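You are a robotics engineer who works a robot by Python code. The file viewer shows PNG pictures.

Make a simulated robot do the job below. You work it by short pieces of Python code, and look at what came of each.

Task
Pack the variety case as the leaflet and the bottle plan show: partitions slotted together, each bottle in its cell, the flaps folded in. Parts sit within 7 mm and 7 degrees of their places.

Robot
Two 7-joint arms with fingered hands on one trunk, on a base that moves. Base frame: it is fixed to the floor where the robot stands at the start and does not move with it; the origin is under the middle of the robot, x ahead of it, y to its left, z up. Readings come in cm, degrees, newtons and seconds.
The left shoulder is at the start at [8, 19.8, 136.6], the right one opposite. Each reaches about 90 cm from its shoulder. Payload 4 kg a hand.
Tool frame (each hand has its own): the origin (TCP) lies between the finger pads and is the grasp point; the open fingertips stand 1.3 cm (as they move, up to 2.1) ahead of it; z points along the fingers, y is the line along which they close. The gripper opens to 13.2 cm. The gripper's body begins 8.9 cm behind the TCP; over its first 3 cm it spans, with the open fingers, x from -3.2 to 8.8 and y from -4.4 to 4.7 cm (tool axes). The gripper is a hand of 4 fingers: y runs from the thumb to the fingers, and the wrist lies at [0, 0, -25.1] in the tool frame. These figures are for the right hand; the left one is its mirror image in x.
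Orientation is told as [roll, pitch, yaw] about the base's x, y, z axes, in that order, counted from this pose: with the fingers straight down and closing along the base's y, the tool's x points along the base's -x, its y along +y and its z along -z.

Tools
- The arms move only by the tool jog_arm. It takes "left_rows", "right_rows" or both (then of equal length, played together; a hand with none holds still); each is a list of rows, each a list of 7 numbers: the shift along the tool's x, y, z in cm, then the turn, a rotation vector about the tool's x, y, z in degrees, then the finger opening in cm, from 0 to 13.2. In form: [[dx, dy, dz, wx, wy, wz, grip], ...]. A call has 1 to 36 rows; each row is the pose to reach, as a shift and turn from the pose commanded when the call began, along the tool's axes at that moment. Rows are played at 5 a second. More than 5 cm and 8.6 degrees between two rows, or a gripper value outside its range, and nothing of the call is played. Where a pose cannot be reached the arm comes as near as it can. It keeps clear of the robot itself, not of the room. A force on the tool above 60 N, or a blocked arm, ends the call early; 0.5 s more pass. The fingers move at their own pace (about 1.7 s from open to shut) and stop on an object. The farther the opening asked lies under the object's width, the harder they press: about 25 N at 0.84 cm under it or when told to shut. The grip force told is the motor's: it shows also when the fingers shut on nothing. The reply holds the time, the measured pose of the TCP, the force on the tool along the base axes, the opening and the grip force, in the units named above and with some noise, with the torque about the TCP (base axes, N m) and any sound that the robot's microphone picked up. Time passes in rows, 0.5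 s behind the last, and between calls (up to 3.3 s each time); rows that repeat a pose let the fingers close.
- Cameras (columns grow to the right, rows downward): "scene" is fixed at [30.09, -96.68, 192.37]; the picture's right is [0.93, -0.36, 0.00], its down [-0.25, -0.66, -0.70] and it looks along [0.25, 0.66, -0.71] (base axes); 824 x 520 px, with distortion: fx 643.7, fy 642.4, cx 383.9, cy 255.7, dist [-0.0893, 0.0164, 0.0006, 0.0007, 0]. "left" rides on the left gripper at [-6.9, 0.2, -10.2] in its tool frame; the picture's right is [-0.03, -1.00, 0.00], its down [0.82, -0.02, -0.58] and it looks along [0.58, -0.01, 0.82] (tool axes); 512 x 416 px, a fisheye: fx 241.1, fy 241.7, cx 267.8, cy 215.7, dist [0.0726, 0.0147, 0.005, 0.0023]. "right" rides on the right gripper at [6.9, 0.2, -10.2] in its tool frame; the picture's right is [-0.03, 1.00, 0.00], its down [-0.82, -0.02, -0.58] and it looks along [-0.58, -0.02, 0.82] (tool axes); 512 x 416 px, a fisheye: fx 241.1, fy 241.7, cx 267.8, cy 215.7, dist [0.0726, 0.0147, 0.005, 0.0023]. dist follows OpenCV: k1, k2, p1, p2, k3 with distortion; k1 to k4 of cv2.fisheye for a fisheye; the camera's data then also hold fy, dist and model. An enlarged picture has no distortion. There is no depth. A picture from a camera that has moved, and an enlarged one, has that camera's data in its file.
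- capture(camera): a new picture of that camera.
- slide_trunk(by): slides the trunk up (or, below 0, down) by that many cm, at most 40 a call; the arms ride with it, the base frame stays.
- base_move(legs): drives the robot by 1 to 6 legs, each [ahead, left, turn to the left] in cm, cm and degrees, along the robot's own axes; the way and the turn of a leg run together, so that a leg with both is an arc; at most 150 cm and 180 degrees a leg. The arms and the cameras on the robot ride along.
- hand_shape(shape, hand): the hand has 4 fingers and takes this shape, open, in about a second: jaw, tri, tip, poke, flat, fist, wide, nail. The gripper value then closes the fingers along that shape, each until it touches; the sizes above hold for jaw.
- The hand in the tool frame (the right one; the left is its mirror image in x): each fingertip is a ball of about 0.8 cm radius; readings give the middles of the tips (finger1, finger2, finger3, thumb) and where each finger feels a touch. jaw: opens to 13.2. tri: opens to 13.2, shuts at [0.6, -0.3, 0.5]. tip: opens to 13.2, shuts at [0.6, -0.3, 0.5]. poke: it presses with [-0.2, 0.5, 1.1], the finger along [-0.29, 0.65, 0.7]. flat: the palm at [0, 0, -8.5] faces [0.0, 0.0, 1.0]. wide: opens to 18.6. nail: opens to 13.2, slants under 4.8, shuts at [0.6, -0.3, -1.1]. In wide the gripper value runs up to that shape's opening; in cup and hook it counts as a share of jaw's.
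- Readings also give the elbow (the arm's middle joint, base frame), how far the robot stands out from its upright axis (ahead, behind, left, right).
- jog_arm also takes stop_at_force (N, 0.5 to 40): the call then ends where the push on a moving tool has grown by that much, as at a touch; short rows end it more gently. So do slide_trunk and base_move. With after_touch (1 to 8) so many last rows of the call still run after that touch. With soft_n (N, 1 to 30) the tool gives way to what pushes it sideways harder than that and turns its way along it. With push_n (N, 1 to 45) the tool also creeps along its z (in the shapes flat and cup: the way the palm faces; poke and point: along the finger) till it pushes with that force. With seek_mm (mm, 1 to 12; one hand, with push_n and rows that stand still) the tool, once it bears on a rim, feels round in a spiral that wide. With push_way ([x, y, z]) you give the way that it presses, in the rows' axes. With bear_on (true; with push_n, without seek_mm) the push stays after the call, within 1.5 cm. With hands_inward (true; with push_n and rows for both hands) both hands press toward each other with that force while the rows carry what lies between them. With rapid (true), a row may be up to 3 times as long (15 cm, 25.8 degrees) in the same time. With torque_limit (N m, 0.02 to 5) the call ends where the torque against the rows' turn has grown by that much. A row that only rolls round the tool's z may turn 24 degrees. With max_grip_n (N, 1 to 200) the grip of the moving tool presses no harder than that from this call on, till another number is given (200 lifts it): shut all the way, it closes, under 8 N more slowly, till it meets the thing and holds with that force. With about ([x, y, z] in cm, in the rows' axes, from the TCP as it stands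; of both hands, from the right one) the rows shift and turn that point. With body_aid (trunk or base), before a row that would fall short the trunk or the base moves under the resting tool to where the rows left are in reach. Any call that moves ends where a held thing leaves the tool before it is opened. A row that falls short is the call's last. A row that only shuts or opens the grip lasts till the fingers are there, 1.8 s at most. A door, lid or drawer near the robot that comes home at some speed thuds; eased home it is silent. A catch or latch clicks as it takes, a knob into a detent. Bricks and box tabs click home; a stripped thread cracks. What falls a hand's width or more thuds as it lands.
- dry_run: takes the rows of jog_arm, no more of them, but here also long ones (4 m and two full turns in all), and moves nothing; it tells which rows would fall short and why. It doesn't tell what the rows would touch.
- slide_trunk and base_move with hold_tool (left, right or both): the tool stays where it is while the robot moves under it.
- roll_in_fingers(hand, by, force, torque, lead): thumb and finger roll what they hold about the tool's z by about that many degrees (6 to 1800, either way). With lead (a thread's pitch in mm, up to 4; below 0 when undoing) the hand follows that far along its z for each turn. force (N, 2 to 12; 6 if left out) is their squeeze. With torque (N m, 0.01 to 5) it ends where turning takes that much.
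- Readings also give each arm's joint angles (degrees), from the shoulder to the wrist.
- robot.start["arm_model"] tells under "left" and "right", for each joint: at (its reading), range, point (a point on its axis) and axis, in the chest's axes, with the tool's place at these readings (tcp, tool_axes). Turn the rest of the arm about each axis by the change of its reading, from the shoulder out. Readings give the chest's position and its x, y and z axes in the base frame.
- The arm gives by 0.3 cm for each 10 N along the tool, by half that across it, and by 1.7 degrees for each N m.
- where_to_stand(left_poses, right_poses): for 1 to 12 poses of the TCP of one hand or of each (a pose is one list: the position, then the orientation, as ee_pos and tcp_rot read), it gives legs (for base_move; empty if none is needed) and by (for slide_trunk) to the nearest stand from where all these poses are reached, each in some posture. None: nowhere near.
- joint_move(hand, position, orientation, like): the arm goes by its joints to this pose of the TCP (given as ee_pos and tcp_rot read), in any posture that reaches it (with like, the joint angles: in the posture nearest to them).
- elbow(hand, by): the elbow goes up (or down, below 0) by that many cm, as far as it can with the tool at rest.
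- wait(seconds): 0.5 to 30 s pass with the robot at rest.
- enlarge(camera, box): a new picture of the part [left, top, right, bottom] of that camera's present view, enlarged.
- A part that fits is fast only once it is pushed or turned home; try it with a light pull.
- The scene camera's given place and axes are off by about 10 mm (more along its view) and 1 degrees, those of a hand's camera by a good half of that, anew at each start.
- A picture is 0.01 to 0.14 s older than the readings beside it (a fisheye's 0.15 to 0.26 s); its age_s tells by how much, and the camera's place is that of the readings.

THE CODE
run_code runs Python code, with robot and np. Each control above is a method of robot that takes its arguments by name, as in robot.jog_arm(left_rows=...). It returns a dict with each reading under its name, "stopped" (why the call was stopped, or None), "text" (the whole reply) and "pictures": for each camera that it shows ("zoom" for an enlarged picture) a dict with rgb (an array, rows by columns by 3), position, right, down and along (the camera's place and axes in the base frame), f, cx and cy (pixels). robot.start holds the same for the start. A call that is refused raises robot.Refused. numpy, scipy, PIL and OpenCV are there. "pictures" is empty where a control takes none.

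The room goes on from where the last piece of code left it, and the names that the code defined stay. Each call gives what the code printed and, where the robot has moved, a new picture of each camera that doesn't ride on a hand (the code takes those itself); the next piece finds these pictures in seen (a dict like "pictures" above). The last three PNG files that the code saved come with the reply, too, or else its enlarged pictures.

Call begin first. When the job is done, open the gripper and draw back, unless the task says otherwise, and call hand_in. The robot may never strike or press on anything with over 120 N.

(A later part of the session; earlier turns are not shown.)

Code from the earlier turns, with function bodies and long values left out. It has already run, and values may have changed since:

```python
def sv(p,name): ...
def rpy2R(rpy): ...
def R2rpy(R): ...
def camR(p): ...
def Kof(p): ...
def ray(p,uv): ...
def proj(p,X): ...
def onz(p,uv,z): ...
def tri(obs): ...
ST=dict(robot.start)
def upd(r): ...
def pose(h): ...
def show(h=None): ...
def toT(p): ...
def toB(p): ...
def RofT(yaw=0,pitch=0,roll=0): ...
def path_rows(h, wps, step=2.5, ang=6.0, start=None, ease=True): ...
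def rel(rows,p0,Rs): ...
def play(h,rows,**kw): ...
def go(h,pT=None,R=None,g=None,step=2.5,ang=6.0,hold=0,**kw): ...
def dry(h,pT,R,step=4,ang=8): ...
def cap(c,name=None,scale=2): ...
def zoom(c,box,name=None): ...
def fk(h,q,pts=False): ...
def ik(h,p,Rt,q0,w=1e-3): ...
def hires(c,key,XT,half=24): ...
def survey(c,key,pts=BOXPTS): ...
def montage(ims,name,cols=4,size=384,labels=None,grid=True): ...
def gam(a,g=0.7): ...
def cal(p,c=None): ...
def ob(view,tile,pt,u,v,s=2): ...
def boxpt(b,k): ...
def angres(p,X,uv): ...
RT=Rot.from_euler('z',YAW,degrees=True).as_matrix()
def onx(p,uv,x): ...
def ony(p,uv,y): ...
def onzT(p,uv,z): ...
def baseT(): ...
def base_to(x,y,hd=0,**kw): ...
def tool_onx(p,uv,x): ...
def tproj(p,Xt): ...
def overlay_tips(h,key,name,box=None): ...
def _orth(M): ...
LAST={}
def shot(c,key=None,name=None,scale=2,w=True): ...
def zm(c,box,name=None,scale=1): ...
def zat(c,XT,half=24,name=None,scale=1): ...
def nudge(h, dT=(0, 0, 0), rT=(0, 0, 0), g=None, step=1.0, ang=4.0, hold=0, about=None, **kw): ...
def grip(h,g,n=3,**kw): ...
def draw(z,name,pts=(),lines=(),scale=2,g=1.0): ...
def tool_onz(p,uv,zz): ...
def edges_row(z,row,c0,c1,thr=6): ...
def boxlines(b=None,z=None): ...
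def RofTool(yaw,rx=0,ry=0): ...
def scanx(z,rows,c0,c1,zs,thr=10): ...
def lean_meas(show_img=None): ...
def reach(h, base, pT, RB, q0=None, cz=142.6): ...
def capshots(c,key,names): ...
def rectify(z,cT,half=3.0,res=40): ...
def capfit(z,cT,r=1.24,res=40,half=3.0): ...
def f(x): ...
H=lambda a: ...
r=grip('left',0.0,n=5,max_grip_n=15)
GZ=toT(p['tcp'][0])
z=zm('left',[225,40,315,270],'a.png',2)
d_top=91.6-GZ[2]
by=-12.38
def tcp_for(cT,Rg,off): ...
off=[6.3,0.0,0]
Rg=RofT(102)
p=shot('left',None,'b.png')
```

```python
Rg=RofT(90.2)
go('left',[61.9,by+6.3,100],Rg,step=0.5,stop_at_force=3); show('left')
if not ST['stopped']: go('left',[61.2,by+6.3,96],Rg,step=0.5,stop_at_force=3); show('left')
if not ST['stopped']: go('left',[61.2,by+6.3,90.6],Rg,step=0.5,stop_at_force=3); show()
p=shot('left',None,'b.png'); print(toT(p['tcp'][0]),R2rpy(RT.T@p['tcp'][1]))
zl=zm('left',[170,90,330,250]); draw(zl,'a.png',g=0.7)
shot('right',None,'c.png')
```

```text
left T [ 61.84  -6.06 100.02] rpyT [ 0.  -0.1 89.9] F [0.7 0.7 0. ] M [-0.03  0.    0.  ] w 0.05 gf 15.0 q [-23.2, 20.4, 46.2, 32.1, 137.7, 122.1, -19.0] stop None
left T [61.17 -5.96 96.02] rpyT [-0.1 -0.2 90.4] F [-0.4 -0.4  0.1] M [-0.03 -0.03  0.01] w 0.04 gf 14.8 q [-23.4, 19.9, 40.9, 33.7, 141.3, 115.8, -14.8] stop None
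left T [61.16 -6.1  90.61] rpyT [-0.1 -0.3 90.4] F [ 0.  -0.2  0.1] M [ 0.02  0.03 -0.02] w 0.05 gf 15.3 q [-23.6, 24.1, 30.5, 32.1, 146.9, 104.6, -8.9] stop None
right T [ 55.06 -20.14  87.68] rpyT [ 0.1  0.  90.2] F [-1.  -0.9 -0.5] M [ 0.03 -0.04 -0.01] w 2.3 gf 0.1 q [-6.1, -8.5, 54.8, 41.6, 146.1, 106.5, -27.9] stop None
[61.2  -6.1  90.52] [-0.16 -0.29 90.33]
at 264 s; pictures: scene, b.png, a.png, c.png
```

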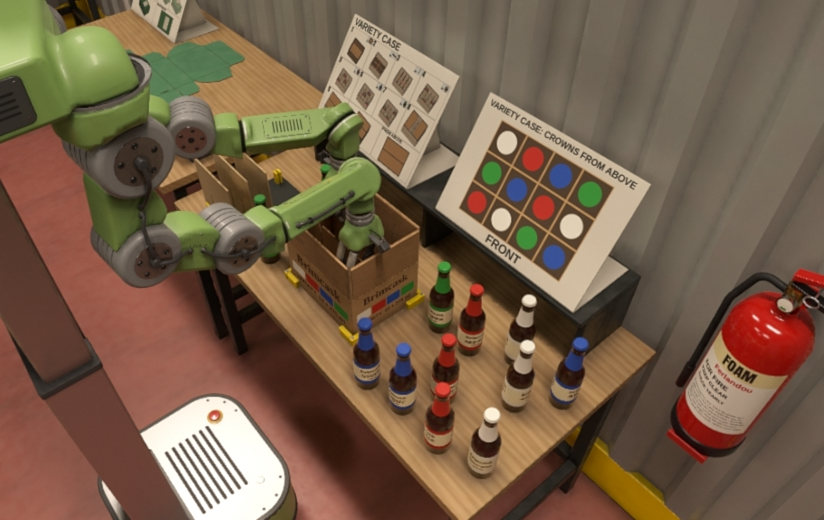

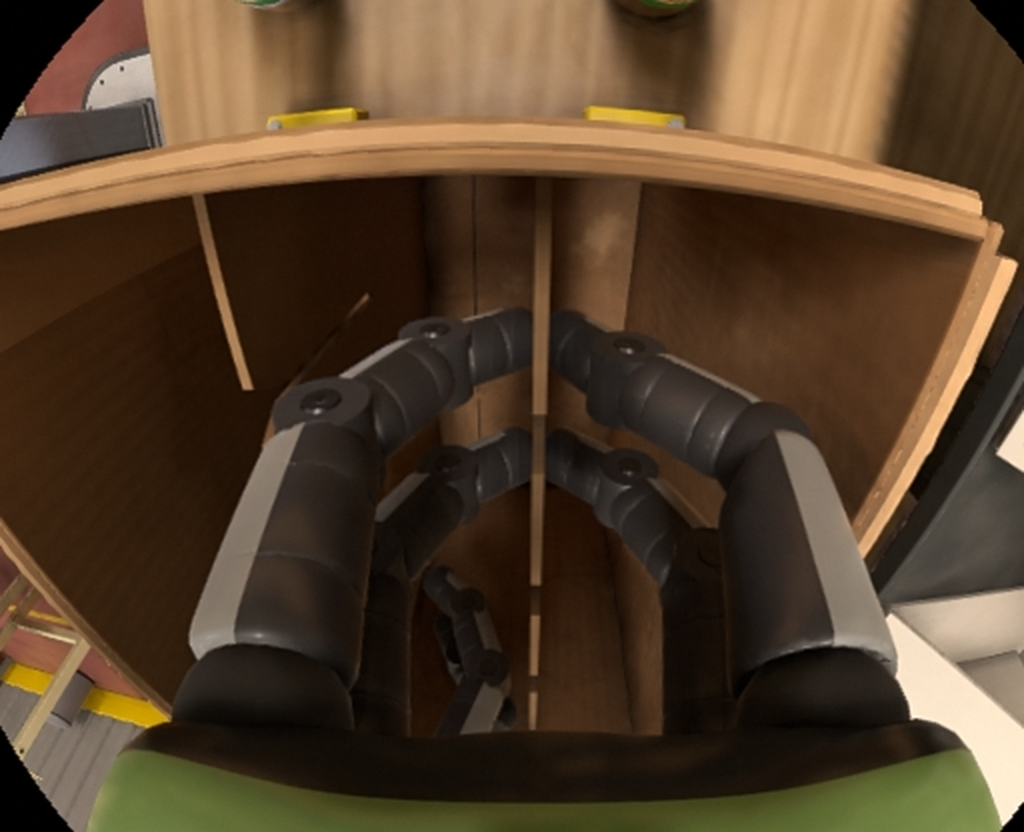

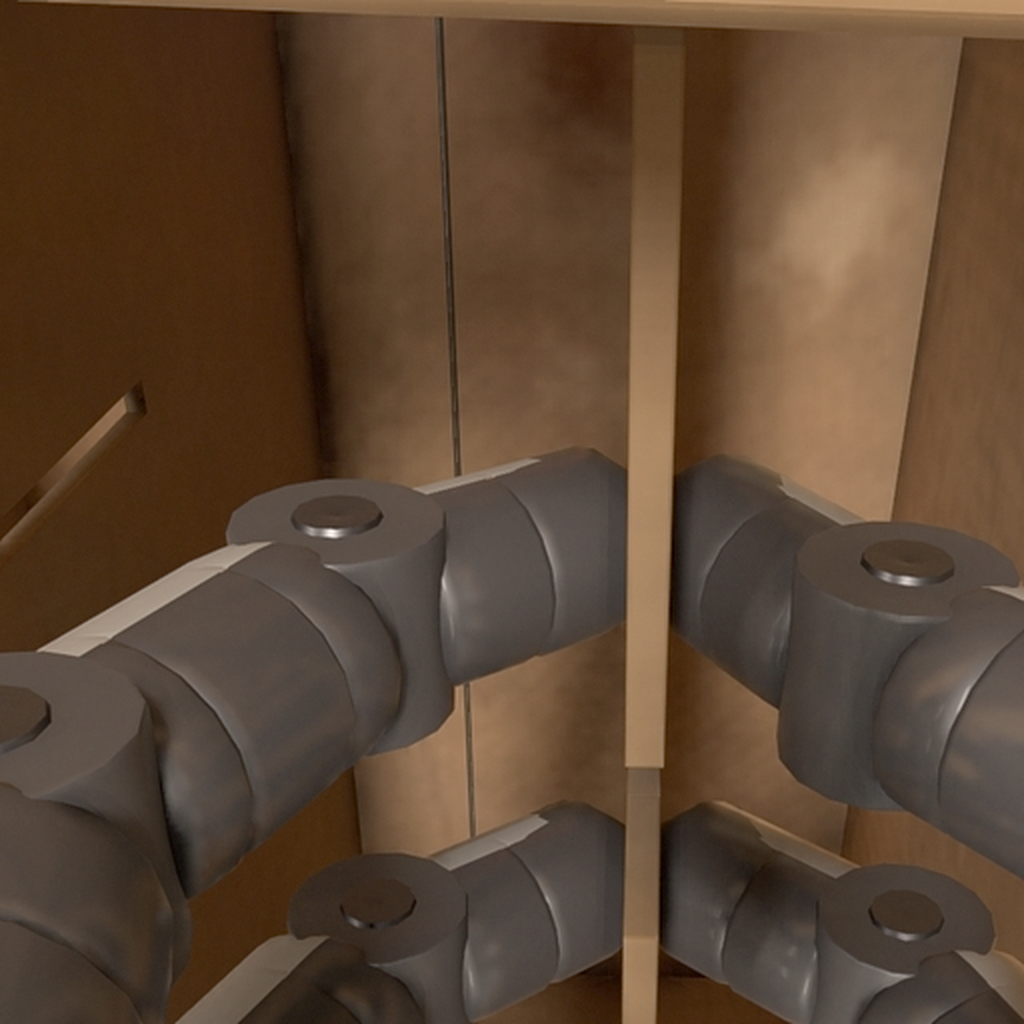

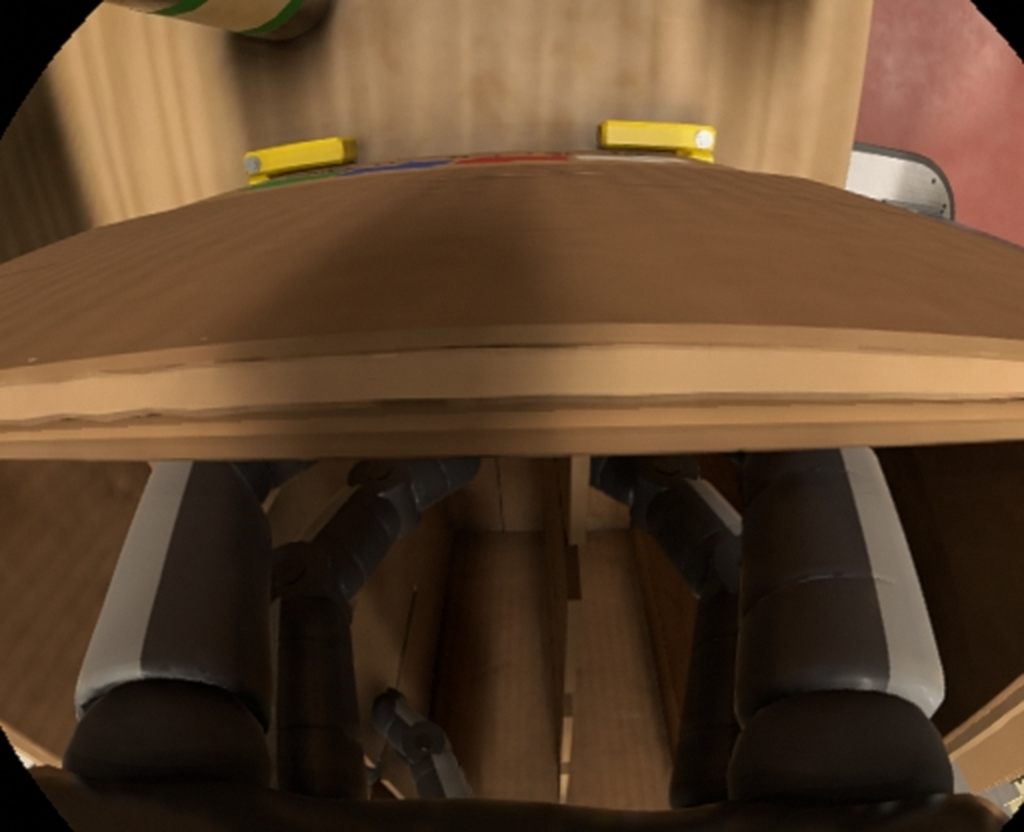

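```python
scanx(zl,[60,180,400],130,360,[72.7,91.75],16)
z=zm('left',[215,300,295,375]); draw(z,'a.png',g=0.6)
print('L1 top',onzT(cal(p),H([(193,197),(204,196),(241,388),(253,388)]),91.2))
```

```text
60 [(219.0, 33), (221.0, 33), (223.1, 65), (316.0, 22), (340.9, 23)]
     z 72.7 x [57.33 57.41 57.48 60.89 61.81] y -3.7
     z 91.75 x [59.71 59.73 59.76 60.85 61.15] y -0.8
180 [(224.2, 49), (227.9, 62), (314.4, 72), (337.5, 94)]
     z 72.7 x [57.34 57.49 60.98 61.91] y -8.1
     z 91.75 x [59.71 59.76 60.88 61.18] y -2.2
400 [(178.2, 33), (233.8, 97), (236.6, 76), (313.0, 53), (329.3, 52)]
     z 72.7 x [54.62 57.37 57.5  61.27 62.07] y -19.0
     z 91.75 x [58.83 59.72 59.76 60.97 61.23] y -5.7
L1 top [[53.57 -0.37 91.2 ]
 [53.86 -0.38 91.2 ]
 [53.53 -5.09 91.2 ]
 [53.89 -5.09 91.2 ]]
at 264 s; pictures: a.png
```

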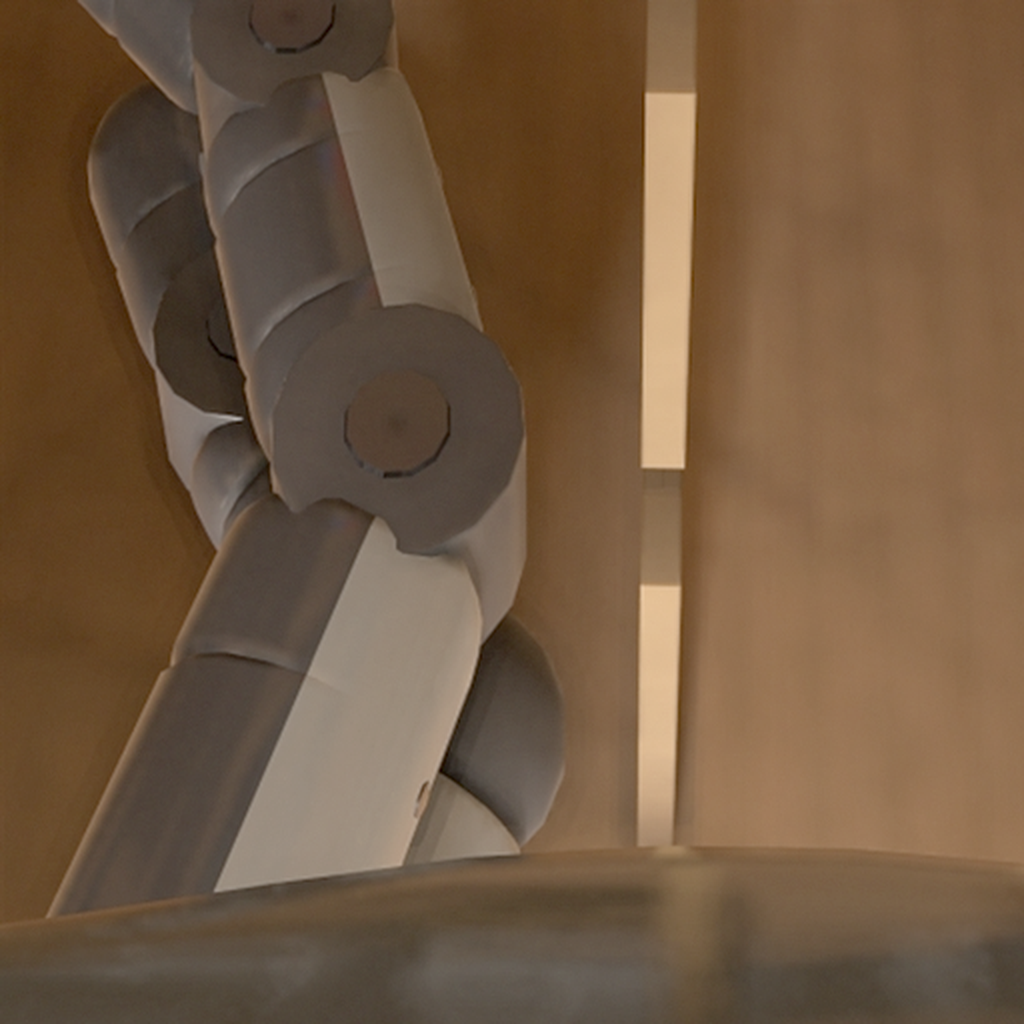

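```python
zc=cal(z)
print('joint',ony(zc,H([(398,422),(525,420)]),-17.4),'far',ony(zc,H([(564,730)]),-21.8))
print('top',onzT(zc,H([(645,92),(695,92),(641,468),(685,468),(640,585),(680,585)]),91.75))
p=shot('right'); zr=zm('right',[150,200,300,380]); draw(zr,'b.png',g=0.6)
```

```text
joint [[ 59.55 -17.4   91.55]
 [ 60.42 -17.4   91.52]] far [ 60.74 -21.8   91.65]
top [[ 61.13 -13.2   91.75]
 [ 61.42 -13.19  91.75]
 [ 61.22 -17.55  91.75]
 [ 61.52 -17.54  91.75]
 [ 61.26 -19.21  91.75]
 [ 61.55 -19.19  91.75]]
at 265 s; pictures: scene, b.png
```

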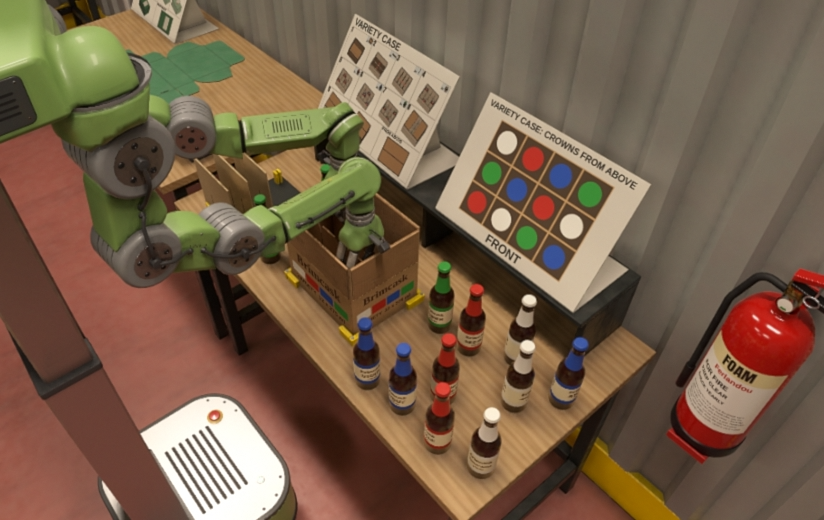

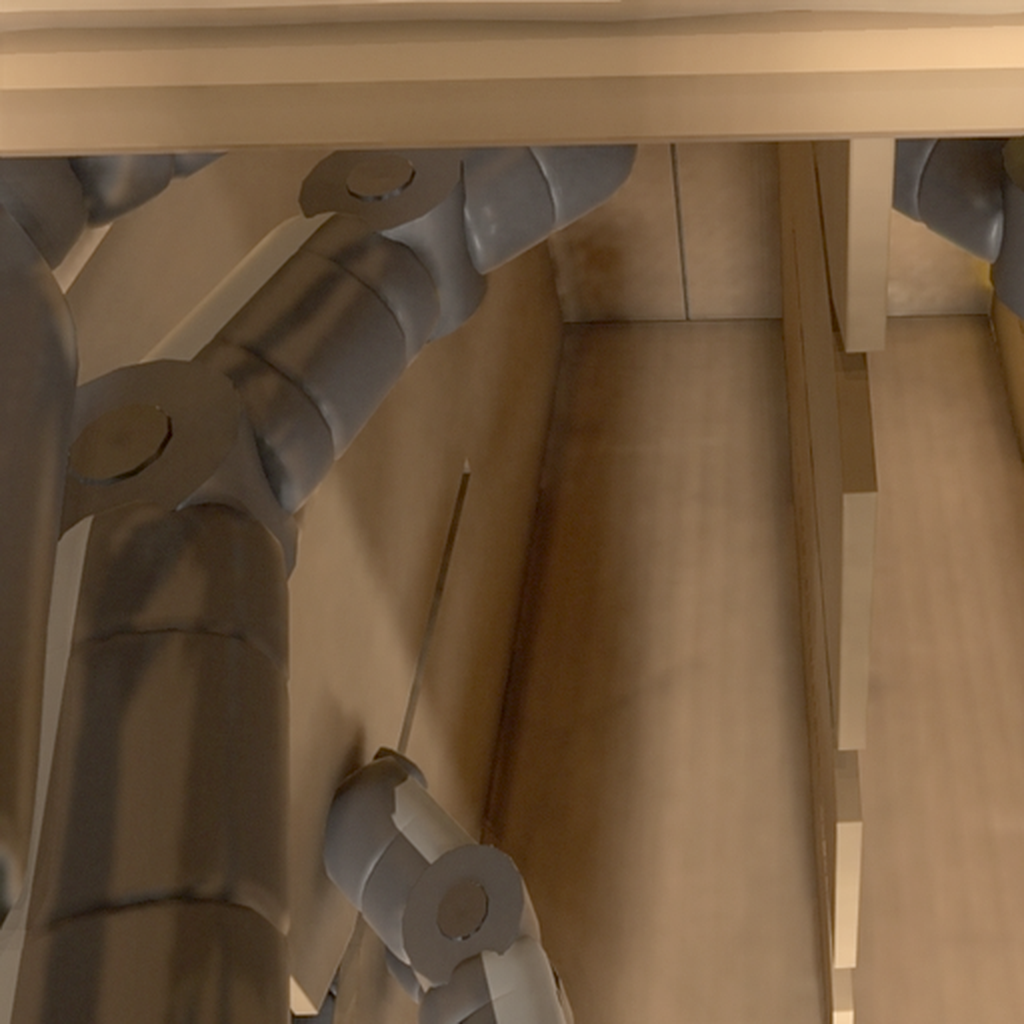

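```python
nudge('right',(0,0,1.6),step=0.15)
P=toT(pose('left')[0]); nudge('left',(0,0,0),(0,0,-1.15),ang=0.3)
p=shot('left'); print(toT(p['tcp'][0]),R2rpy(RT.T@p['tcp'][1]))
z=zm('left',[215,300,295,375]); draw(z,'a.png',g=0.6)
zl=zm('left',[170,90,330,250]); scanx(zl,[60,180,400],130,360,[72.7,91.75],16)
```

```text
[61.15 -6.07 90.55] [ 0.48 -0.04 88.86]
60 [(222.9, 28), (225.0, 41), (227.0, 63), (315.8, 29), (340.9, 20)]
     z 72.7 x [57.28 57.35 57.43 60.69 61.61] y -3.7
     z 91.75 x [59.85 59.87 59.9  60.95 61.25] y -0.7
180 [(230.4, 39), (234.2, 61), (314.3, 95), (337.4, 105)]
     z 72.7 x [57.28 57.43 60.67 61.6 ] y -8.1
     z 91.75 x [59.85 59.9  60.94 61.24] y -2.2
400 [(189.5, 34), (244.8, 100), (247.7, 75), (312.9, 68), (329.4, 69)]
     z 72.7 x [54.56 57.31 57.45 60.68 61.49] y -19.0
     z 91.75 x [58.97 59.86 59.9  60.94 61.21] y -5.7
at 269 s; pictures: scene, a.png
```

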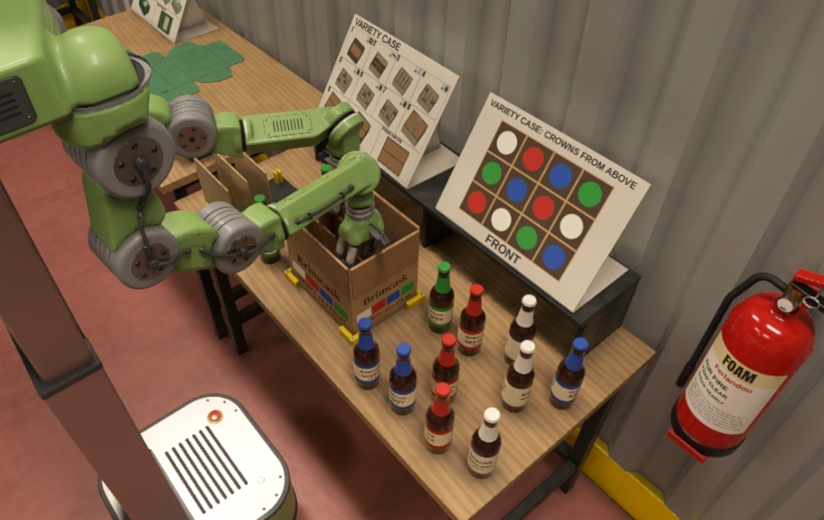

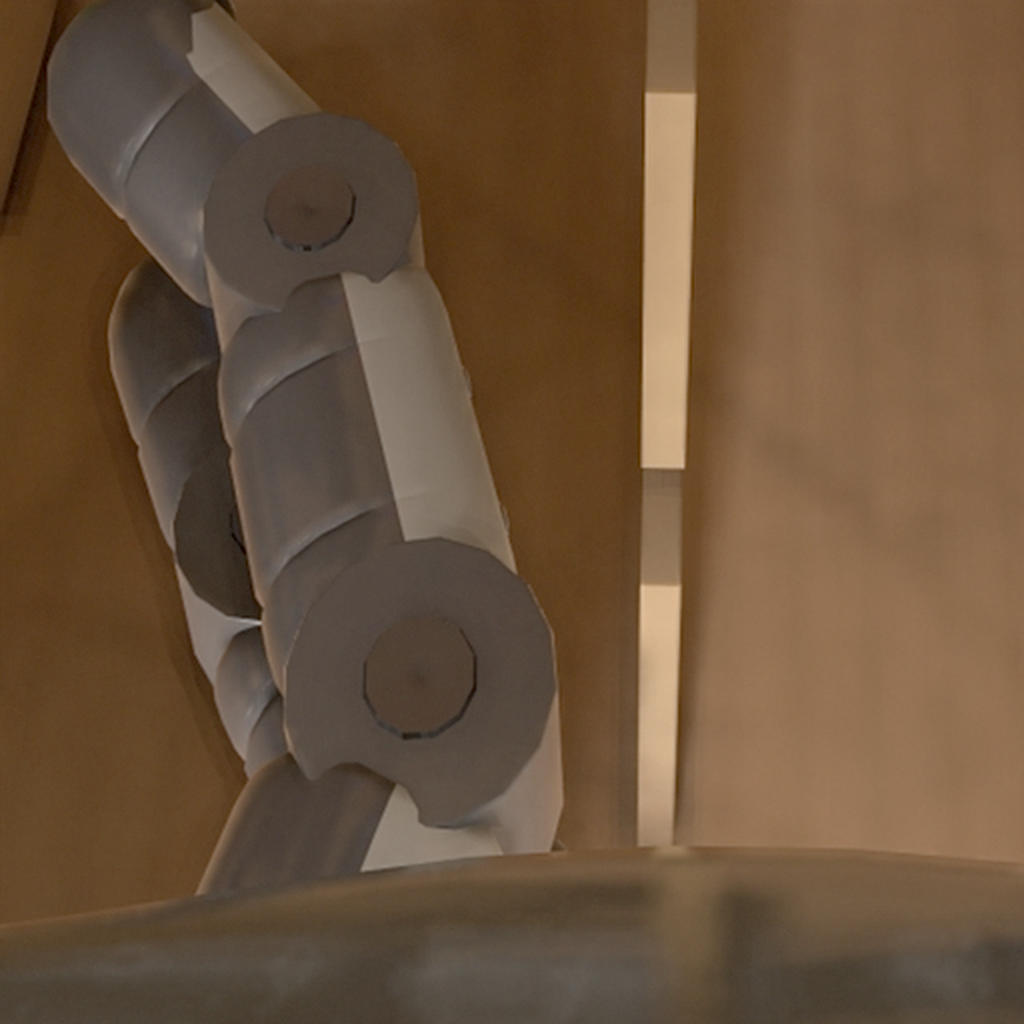

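```python
nudge('left',(0,0,-0.35),step=0.1)
nudge('left',(-0.65,0,0),(0,-1.4,0),step=0.1,ang=0.3,stop_at_force=3)
nudge('left',(0,0,-0.8),step=0.06,stop_at_force=2.5); upd(robot.wait(seconds=0.6)); show('left')
p=shot('left'); print(toT(p['tcp'][0]),R2rpy(RT.T@p['tcp'][1]))
z=zm('left',[215,300,295,375]); draw(z,'a.png',g=0.6)
zl=zm('left',[170,90,330,250]); scanx(zl,[60,180,400],130,360,[72.7,91.2],12)
p=shot('right'); zr=zm('right',[150,200,300,380]); draw(zr,'b.png',g=0.6)
```

```text
STOPPED: stopped in row 7 (left hand): the force on the tool changed by as much as was asked; the commanded pose now lies on the row's line, as far along as the tool got
left T [60.64 -6.2  90.22] rpyT [-1.1  0.  88.9] F [ 0.3  0.8 -0.3] M [0.01 0.03 0.01] w 0.05 gf 15.0 q [-24.0, 20.5, 32.4, 34.7, 146.8, 104.5, -10.0] stop None
[60.62 -6.16 90.16] [-1.11 -0.02 88.89]
60 [(224.4, 17), (227.0, 42), (229.0, 50), (317.1, 36), (342.2, 25)]
     z 72.7 x [57.35 57.44 57.51 60.7  61.61] y -3.7
     z 91.2 x [59.29 59.32 59.34 60.4  60.7 ] y -0.8
180 [(232.2, 46), (236.1, 64), (315.4, 75), (338.3, 80)]
     z 72.7 x [57.37 57.52 60.67 61.59] y -8.0
     z 91.2 x [59.29 59.34 60.39 60.69] y -2.3
400 [(189.7, 31), (246.0, 85), (248.9, 55), (313.1, 49), (329.6, 41), (357.3, 15)]
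     z 72.7 x [54.66 57.39 57.53 60.66 61.46 62.81] y -18.7
     z 91.2 x [58.39 59.3  59.35 60.38 60.65 61.1 ] y -5.8
at 275 s; pictures: scene, a.png, b.png
```

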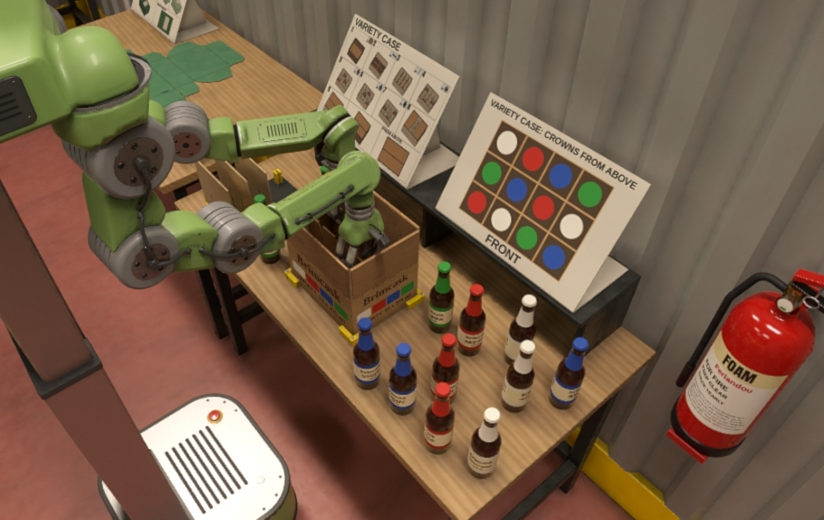

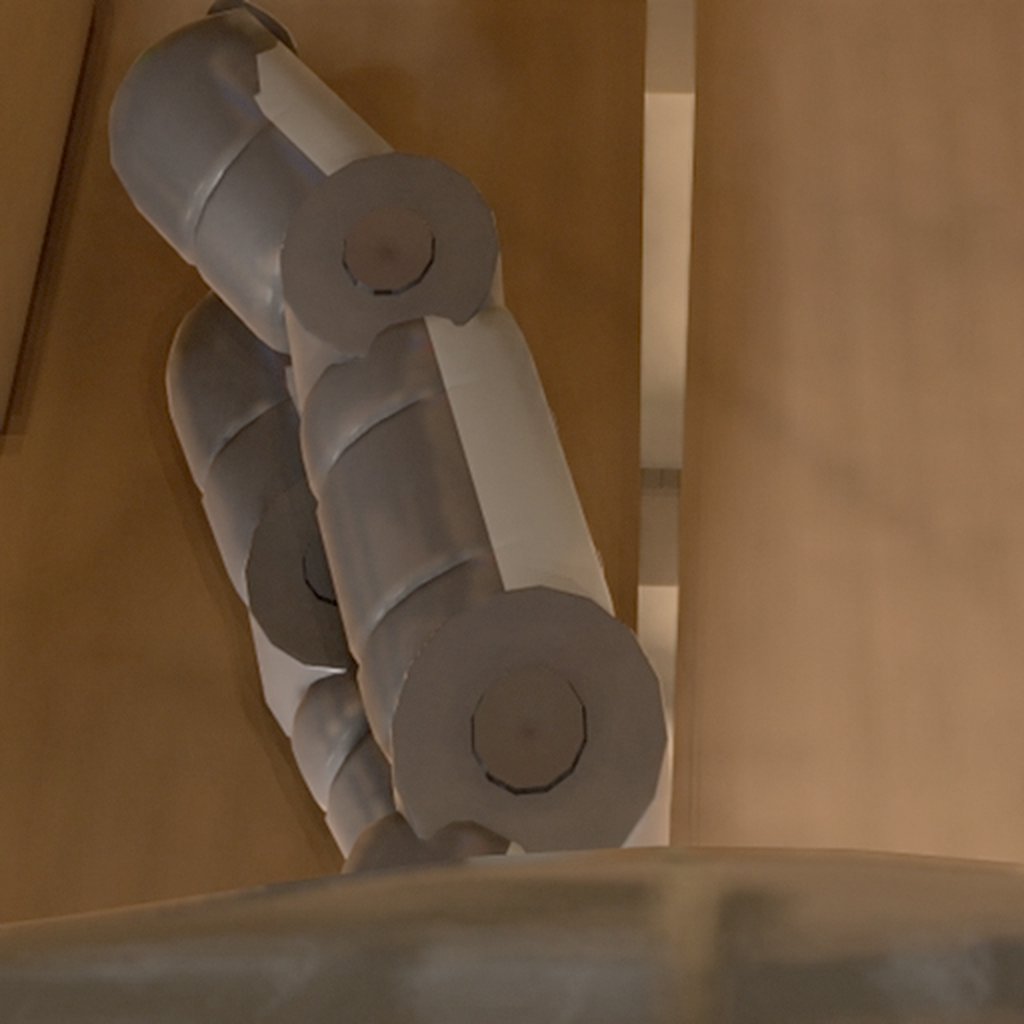

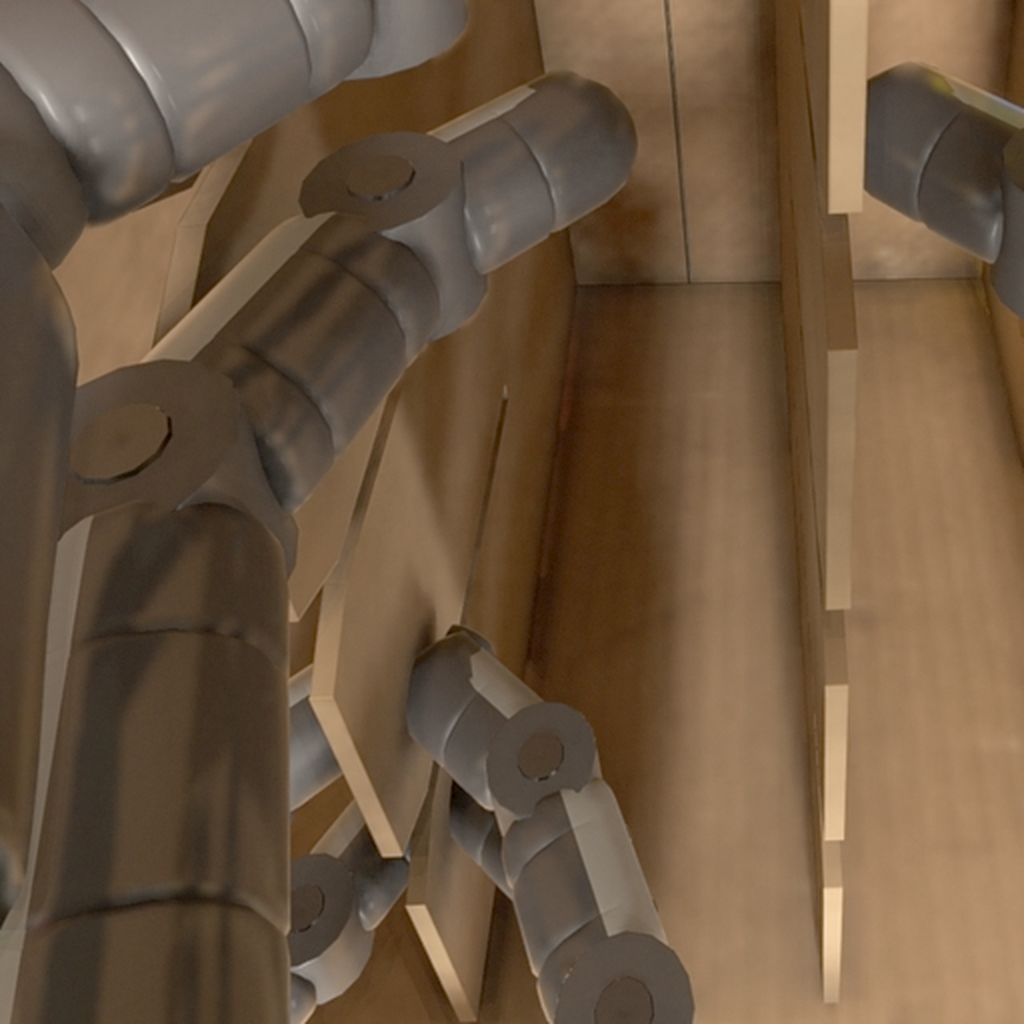

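```python
def both_meas(img=None):
    p=shot('right'); zr=zm('right',[150,200,300,380])
    scanx(zr,[40,120],255,420,[72.7],9)
    if img: draw(zr,img,g=0.6)
    p=shot('left',w=False); zl=zm('left',[170,90,330,250]); scanx(zl,[180,400],130,360,[72.7,91.2],14)
    return zr,zl
scanx(zr,[40,120],255,420,[72.7],9)
grip('left',0.0,n=2,max_grip_n=3)
grip('left',0.7,n=3); upd(robot.wait(seconds=1)); grip('left',2.0,n=3); upd(robot.wait(seconds=2))
zr,zl=both_meas('a.png'); draw(zl,'b.png',g=0.7)
```

```text
40 [(286.2, 9), (300.0, 14), (334.8, 59), (337.2, 59), (372.9, 9), (377.0, 13), (388.2, 13), (402.3, 14), (403.9, 23), (414.3, 132)]
     z 72.7 x [60.17 59.4  57.43 57.3  55.28 55.05 54.41 53.62 53.53 52.94] y -7.8
120 [(268.5, 9), (273.0, 20), (284.9, 29), (341.3, 36), (343.5, 36), (383.2, 10), (389.1, 9), (391.0, 9), (398.2, 10), (411.1, 11)]
     z 72.7 x [61.98 61.7  60.96 57.43 57.29 54.81 54.44 54.32 53.87 53.06] y -1.8
40 [(263.3, 12), (296.1, 16), (334.8, 61), (337.2, 63), (377.1, 16), (388.2, 11), (402.1, 21), (403.9, 27), (414.3, 121)]
     z 72.7 x [61.46 59.61 57.43 57.29 55.04 54.41 53.62 53.52 52.93] y -7.9
120 [(273.1, 10), (283.6, 15), (286.1, 23), (341.2, 29), (343.6, 32), (379.5, 10), (383.1, 9), (390.9, 9), (395.9, 11), (398.0, 10), (410.7, 14)]
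     z 72.7 x [61.69 61.03 60.88 57.43 57.28 55.03 54.81 54.32 54.01 53.87 53.08] y -1.8
180 [(231.4, 43), (235.1, 57), (281.7, 83), (304.6, 84), (327.3, 14)]
     z 72.7 x [57.37 57.52 59.35 60.25 61.14] y -8.0
     z 91.2 x [59.31 59.36 59.95 60.25 60.54] y -2.2
400 [(188.3, 34), (214.0, 21), (238.0, 16), (245.3, 47), (248.1, 44), (289.2, 76), (305.8, 67), (320.9, 15)]
     z 72.7 x [54.65 55.89 57.04 57.39 57.52 59.5  60.3  61.03] y -18.5
     z 91.2 x [58.43 58.83 59.2  59.32 59.36 60.   60.26 60.5 ] y -5.6
at 283 s; pictures: scene, a.png, b.png
```

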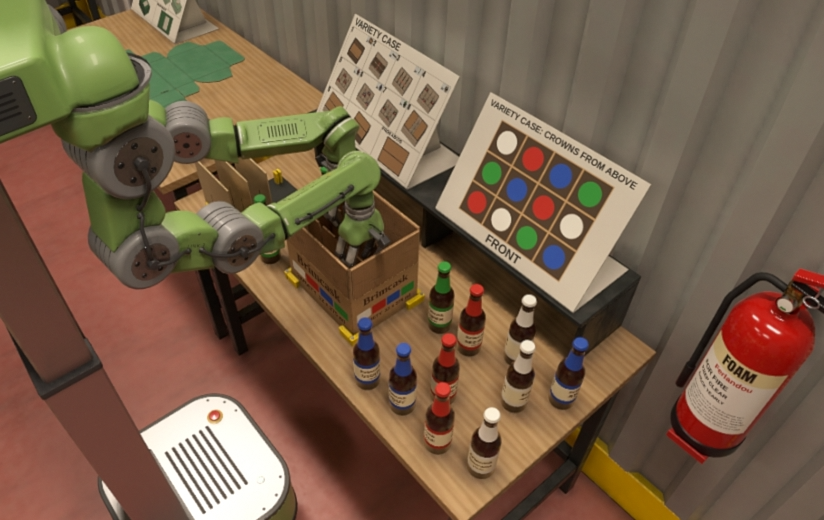

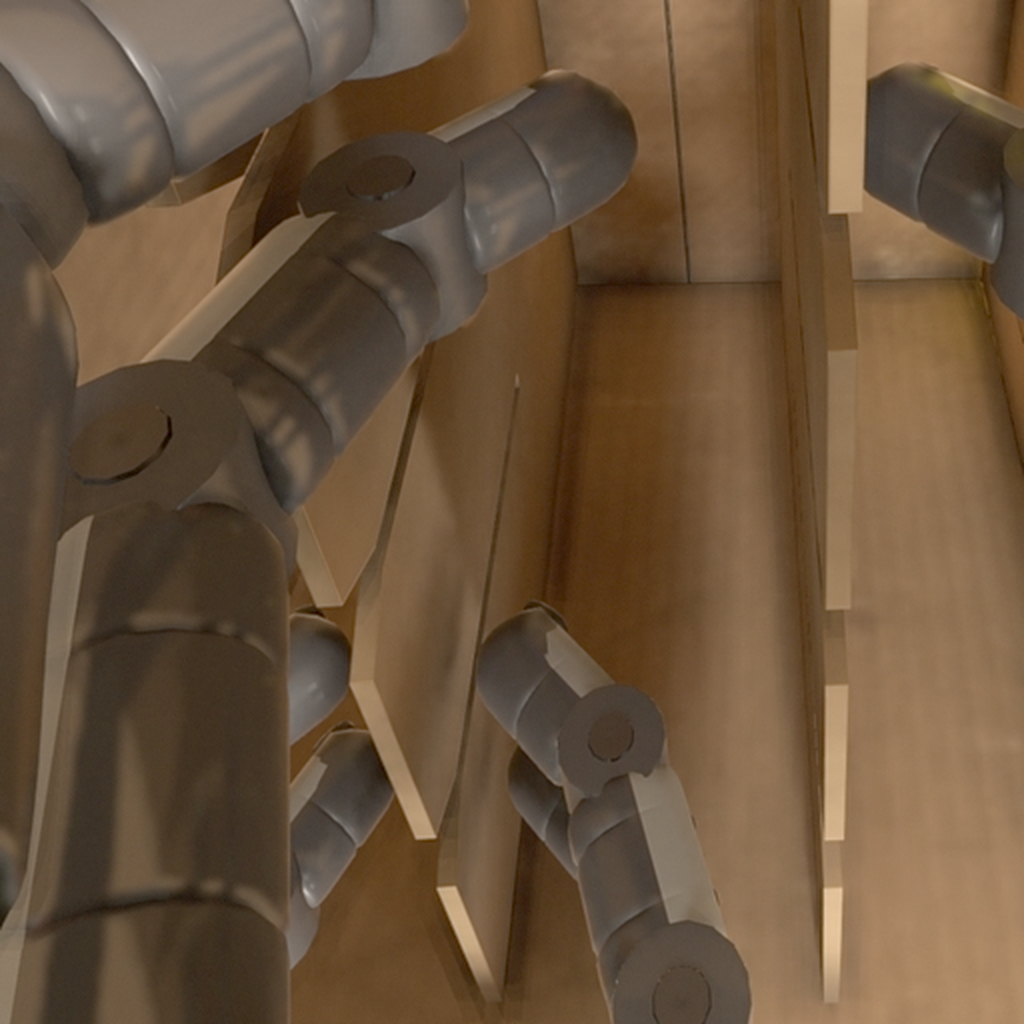

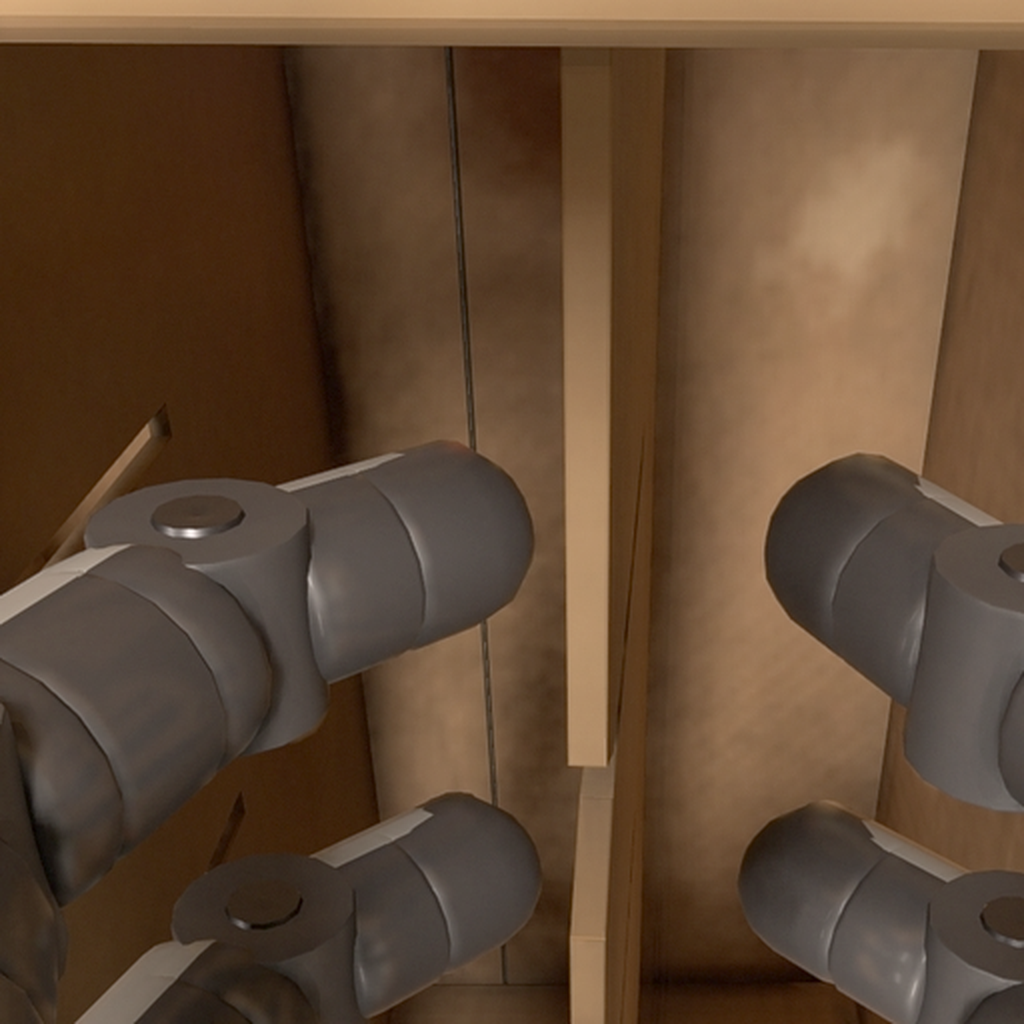

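```python
nudge('left',(-0.15,0,4),step=0.4)
go('left',[60.3,-4,104],RofT(90),step=1.5)
go('left',[54.4,27.58,102],RofT(90),step=2)
go('left',[54.4,27.58,94.5],RofT(90),step=1.5); show()
p=shot('left',None,'b.png'); print(toT(p['tcp'][0]))
z=zm('left',[200,10,330,330]); draw(z,'a.png',pts=[[54.19,27.58+d,91.6] for d in(-9.18,0,9.18)])
p=shot('right'); zr=zm('right',[150,200,300,380]); draw(zr,'c.png',g=0.6)
```

```text
left T [54.34 27.45 94.5 ] rpyT [ 0.3  0.  90.6] F [-0.6 -0.3 -0.4] M [ 0.01 -0.01  0.01] w 1.94 gf 0.0 q [16.6, -9.4, 63.1, 43.2, 139.1, 119.9, -57.0] stop None
right T [ 55.01 -20.1   89.42] rpyT [ 0.1  0.  90.2] F [ 0.   0.6 -0.7] M [-0.01  0.    0.  ] w 2.3 gf 0.1 q [-6.1, -9.7, 57.4, 42.4, 144.5, 109.6, -29.5] stop None
[54.46 27.56 94.51]
at 295 s; pictures: scene, b.png, a.png, c.png
```

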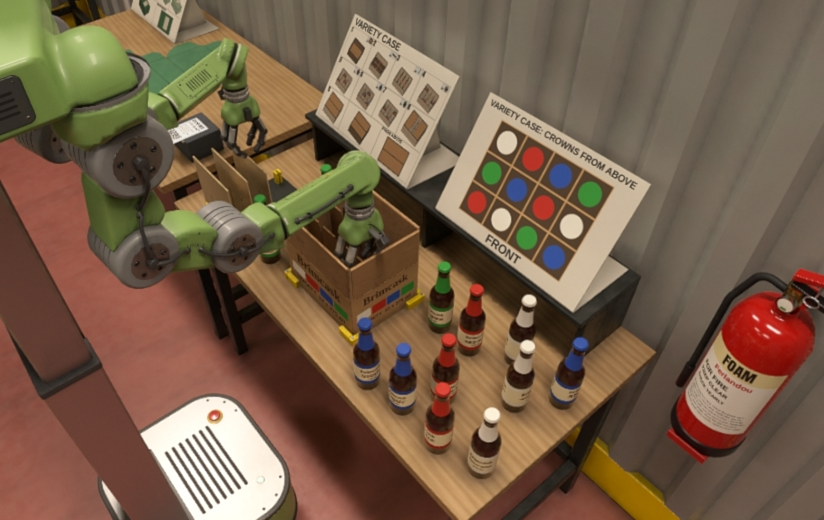

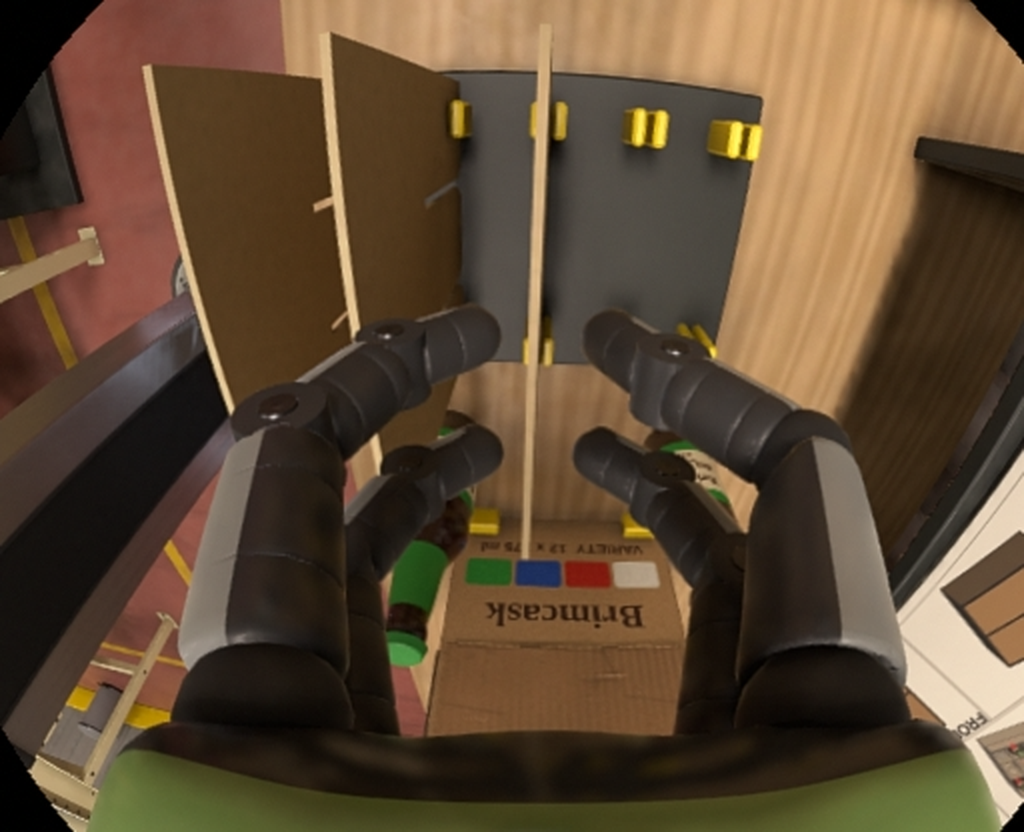

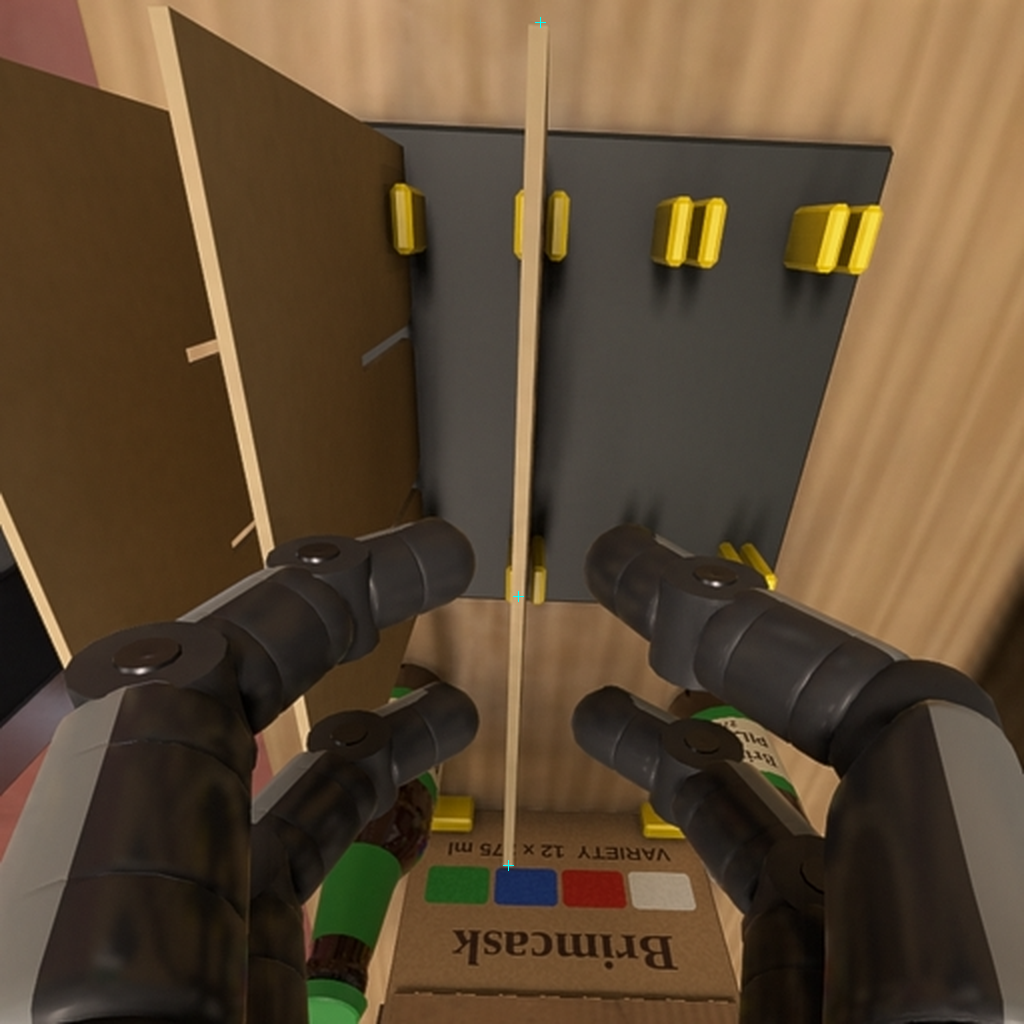

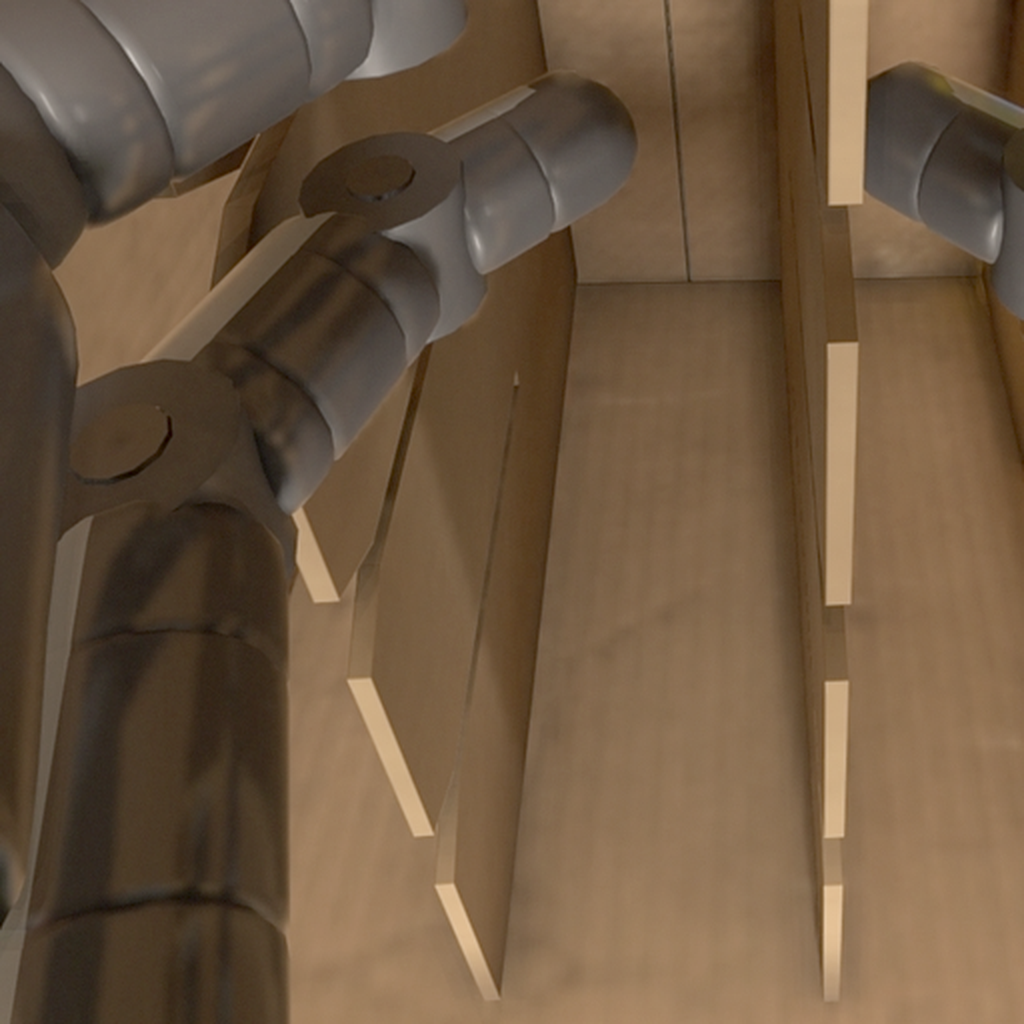

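```python
def pick_short(xg,ypos=27.55):
    P=toT(LAST['left']['tcp'][0])
    nudge('left',(xg-P[0],ypos-P[1],90.75-P[2]),(0,0,90-R2rpy(RT.T@LAST['left']['tcp'][1])[2]),step=0.7,stop_at_force=4)
    grip('left',0.7,max_grip_n=15); r=grip('left',0.0,n=5,max_grip_n=15); print(r['left_width'],r['left_gripper_force'],r.get('left_touch'))
    p=shot('left'); G=toT(p['tcp'][0]); print(G)
    nudge('left',(0,0,6),step=0.6); show('left')
    return G
G=pick_short(54.42)
go('left',[55,27.55,111],RofT(90),step=2)
go('left',[60,27.55,115.5],RofT(90),step=2); show('left')
d_top=91.6-G[2]
p=shot('left',None,'b.png')
z=zm('left',[225,0,315,160],'a.png',2)
zat('scene',[60,27.5,106],60,'c.png')
```

```text
0.0 14.9 [[-1.81, 0.14, 0.48], [1.79, 0.07, 0.51], [1.84, -0.26, 0.51], [-1.77, -0.19, 0.32]]
[54.33 27.49 90.79]
left T [54.51 27.37 96.89] rpyT [-0.2  0.2 89.9] F [ 0.4 -0.1 -0.5] M [ 0.   -0.02  0.01] w 0.0 gf 14.9 q [16.7, -10.6, 66.5, 44.1, 136.9, 124.3, -60.2] stop None
left T [ 59.92  27.66 115.59] rpyT [-0.2  0.1 89.9] F [-0.7 -0.1 -0.2] M [ 0.04  0.04 -0.01] w 0.0 gf 15.0 q [15.0, 10.0, 83.9, 20.6, 117.0, 151.6, -78.2] stop None
at 307 s; pictures: scene, b.png, a.png, c.png
```

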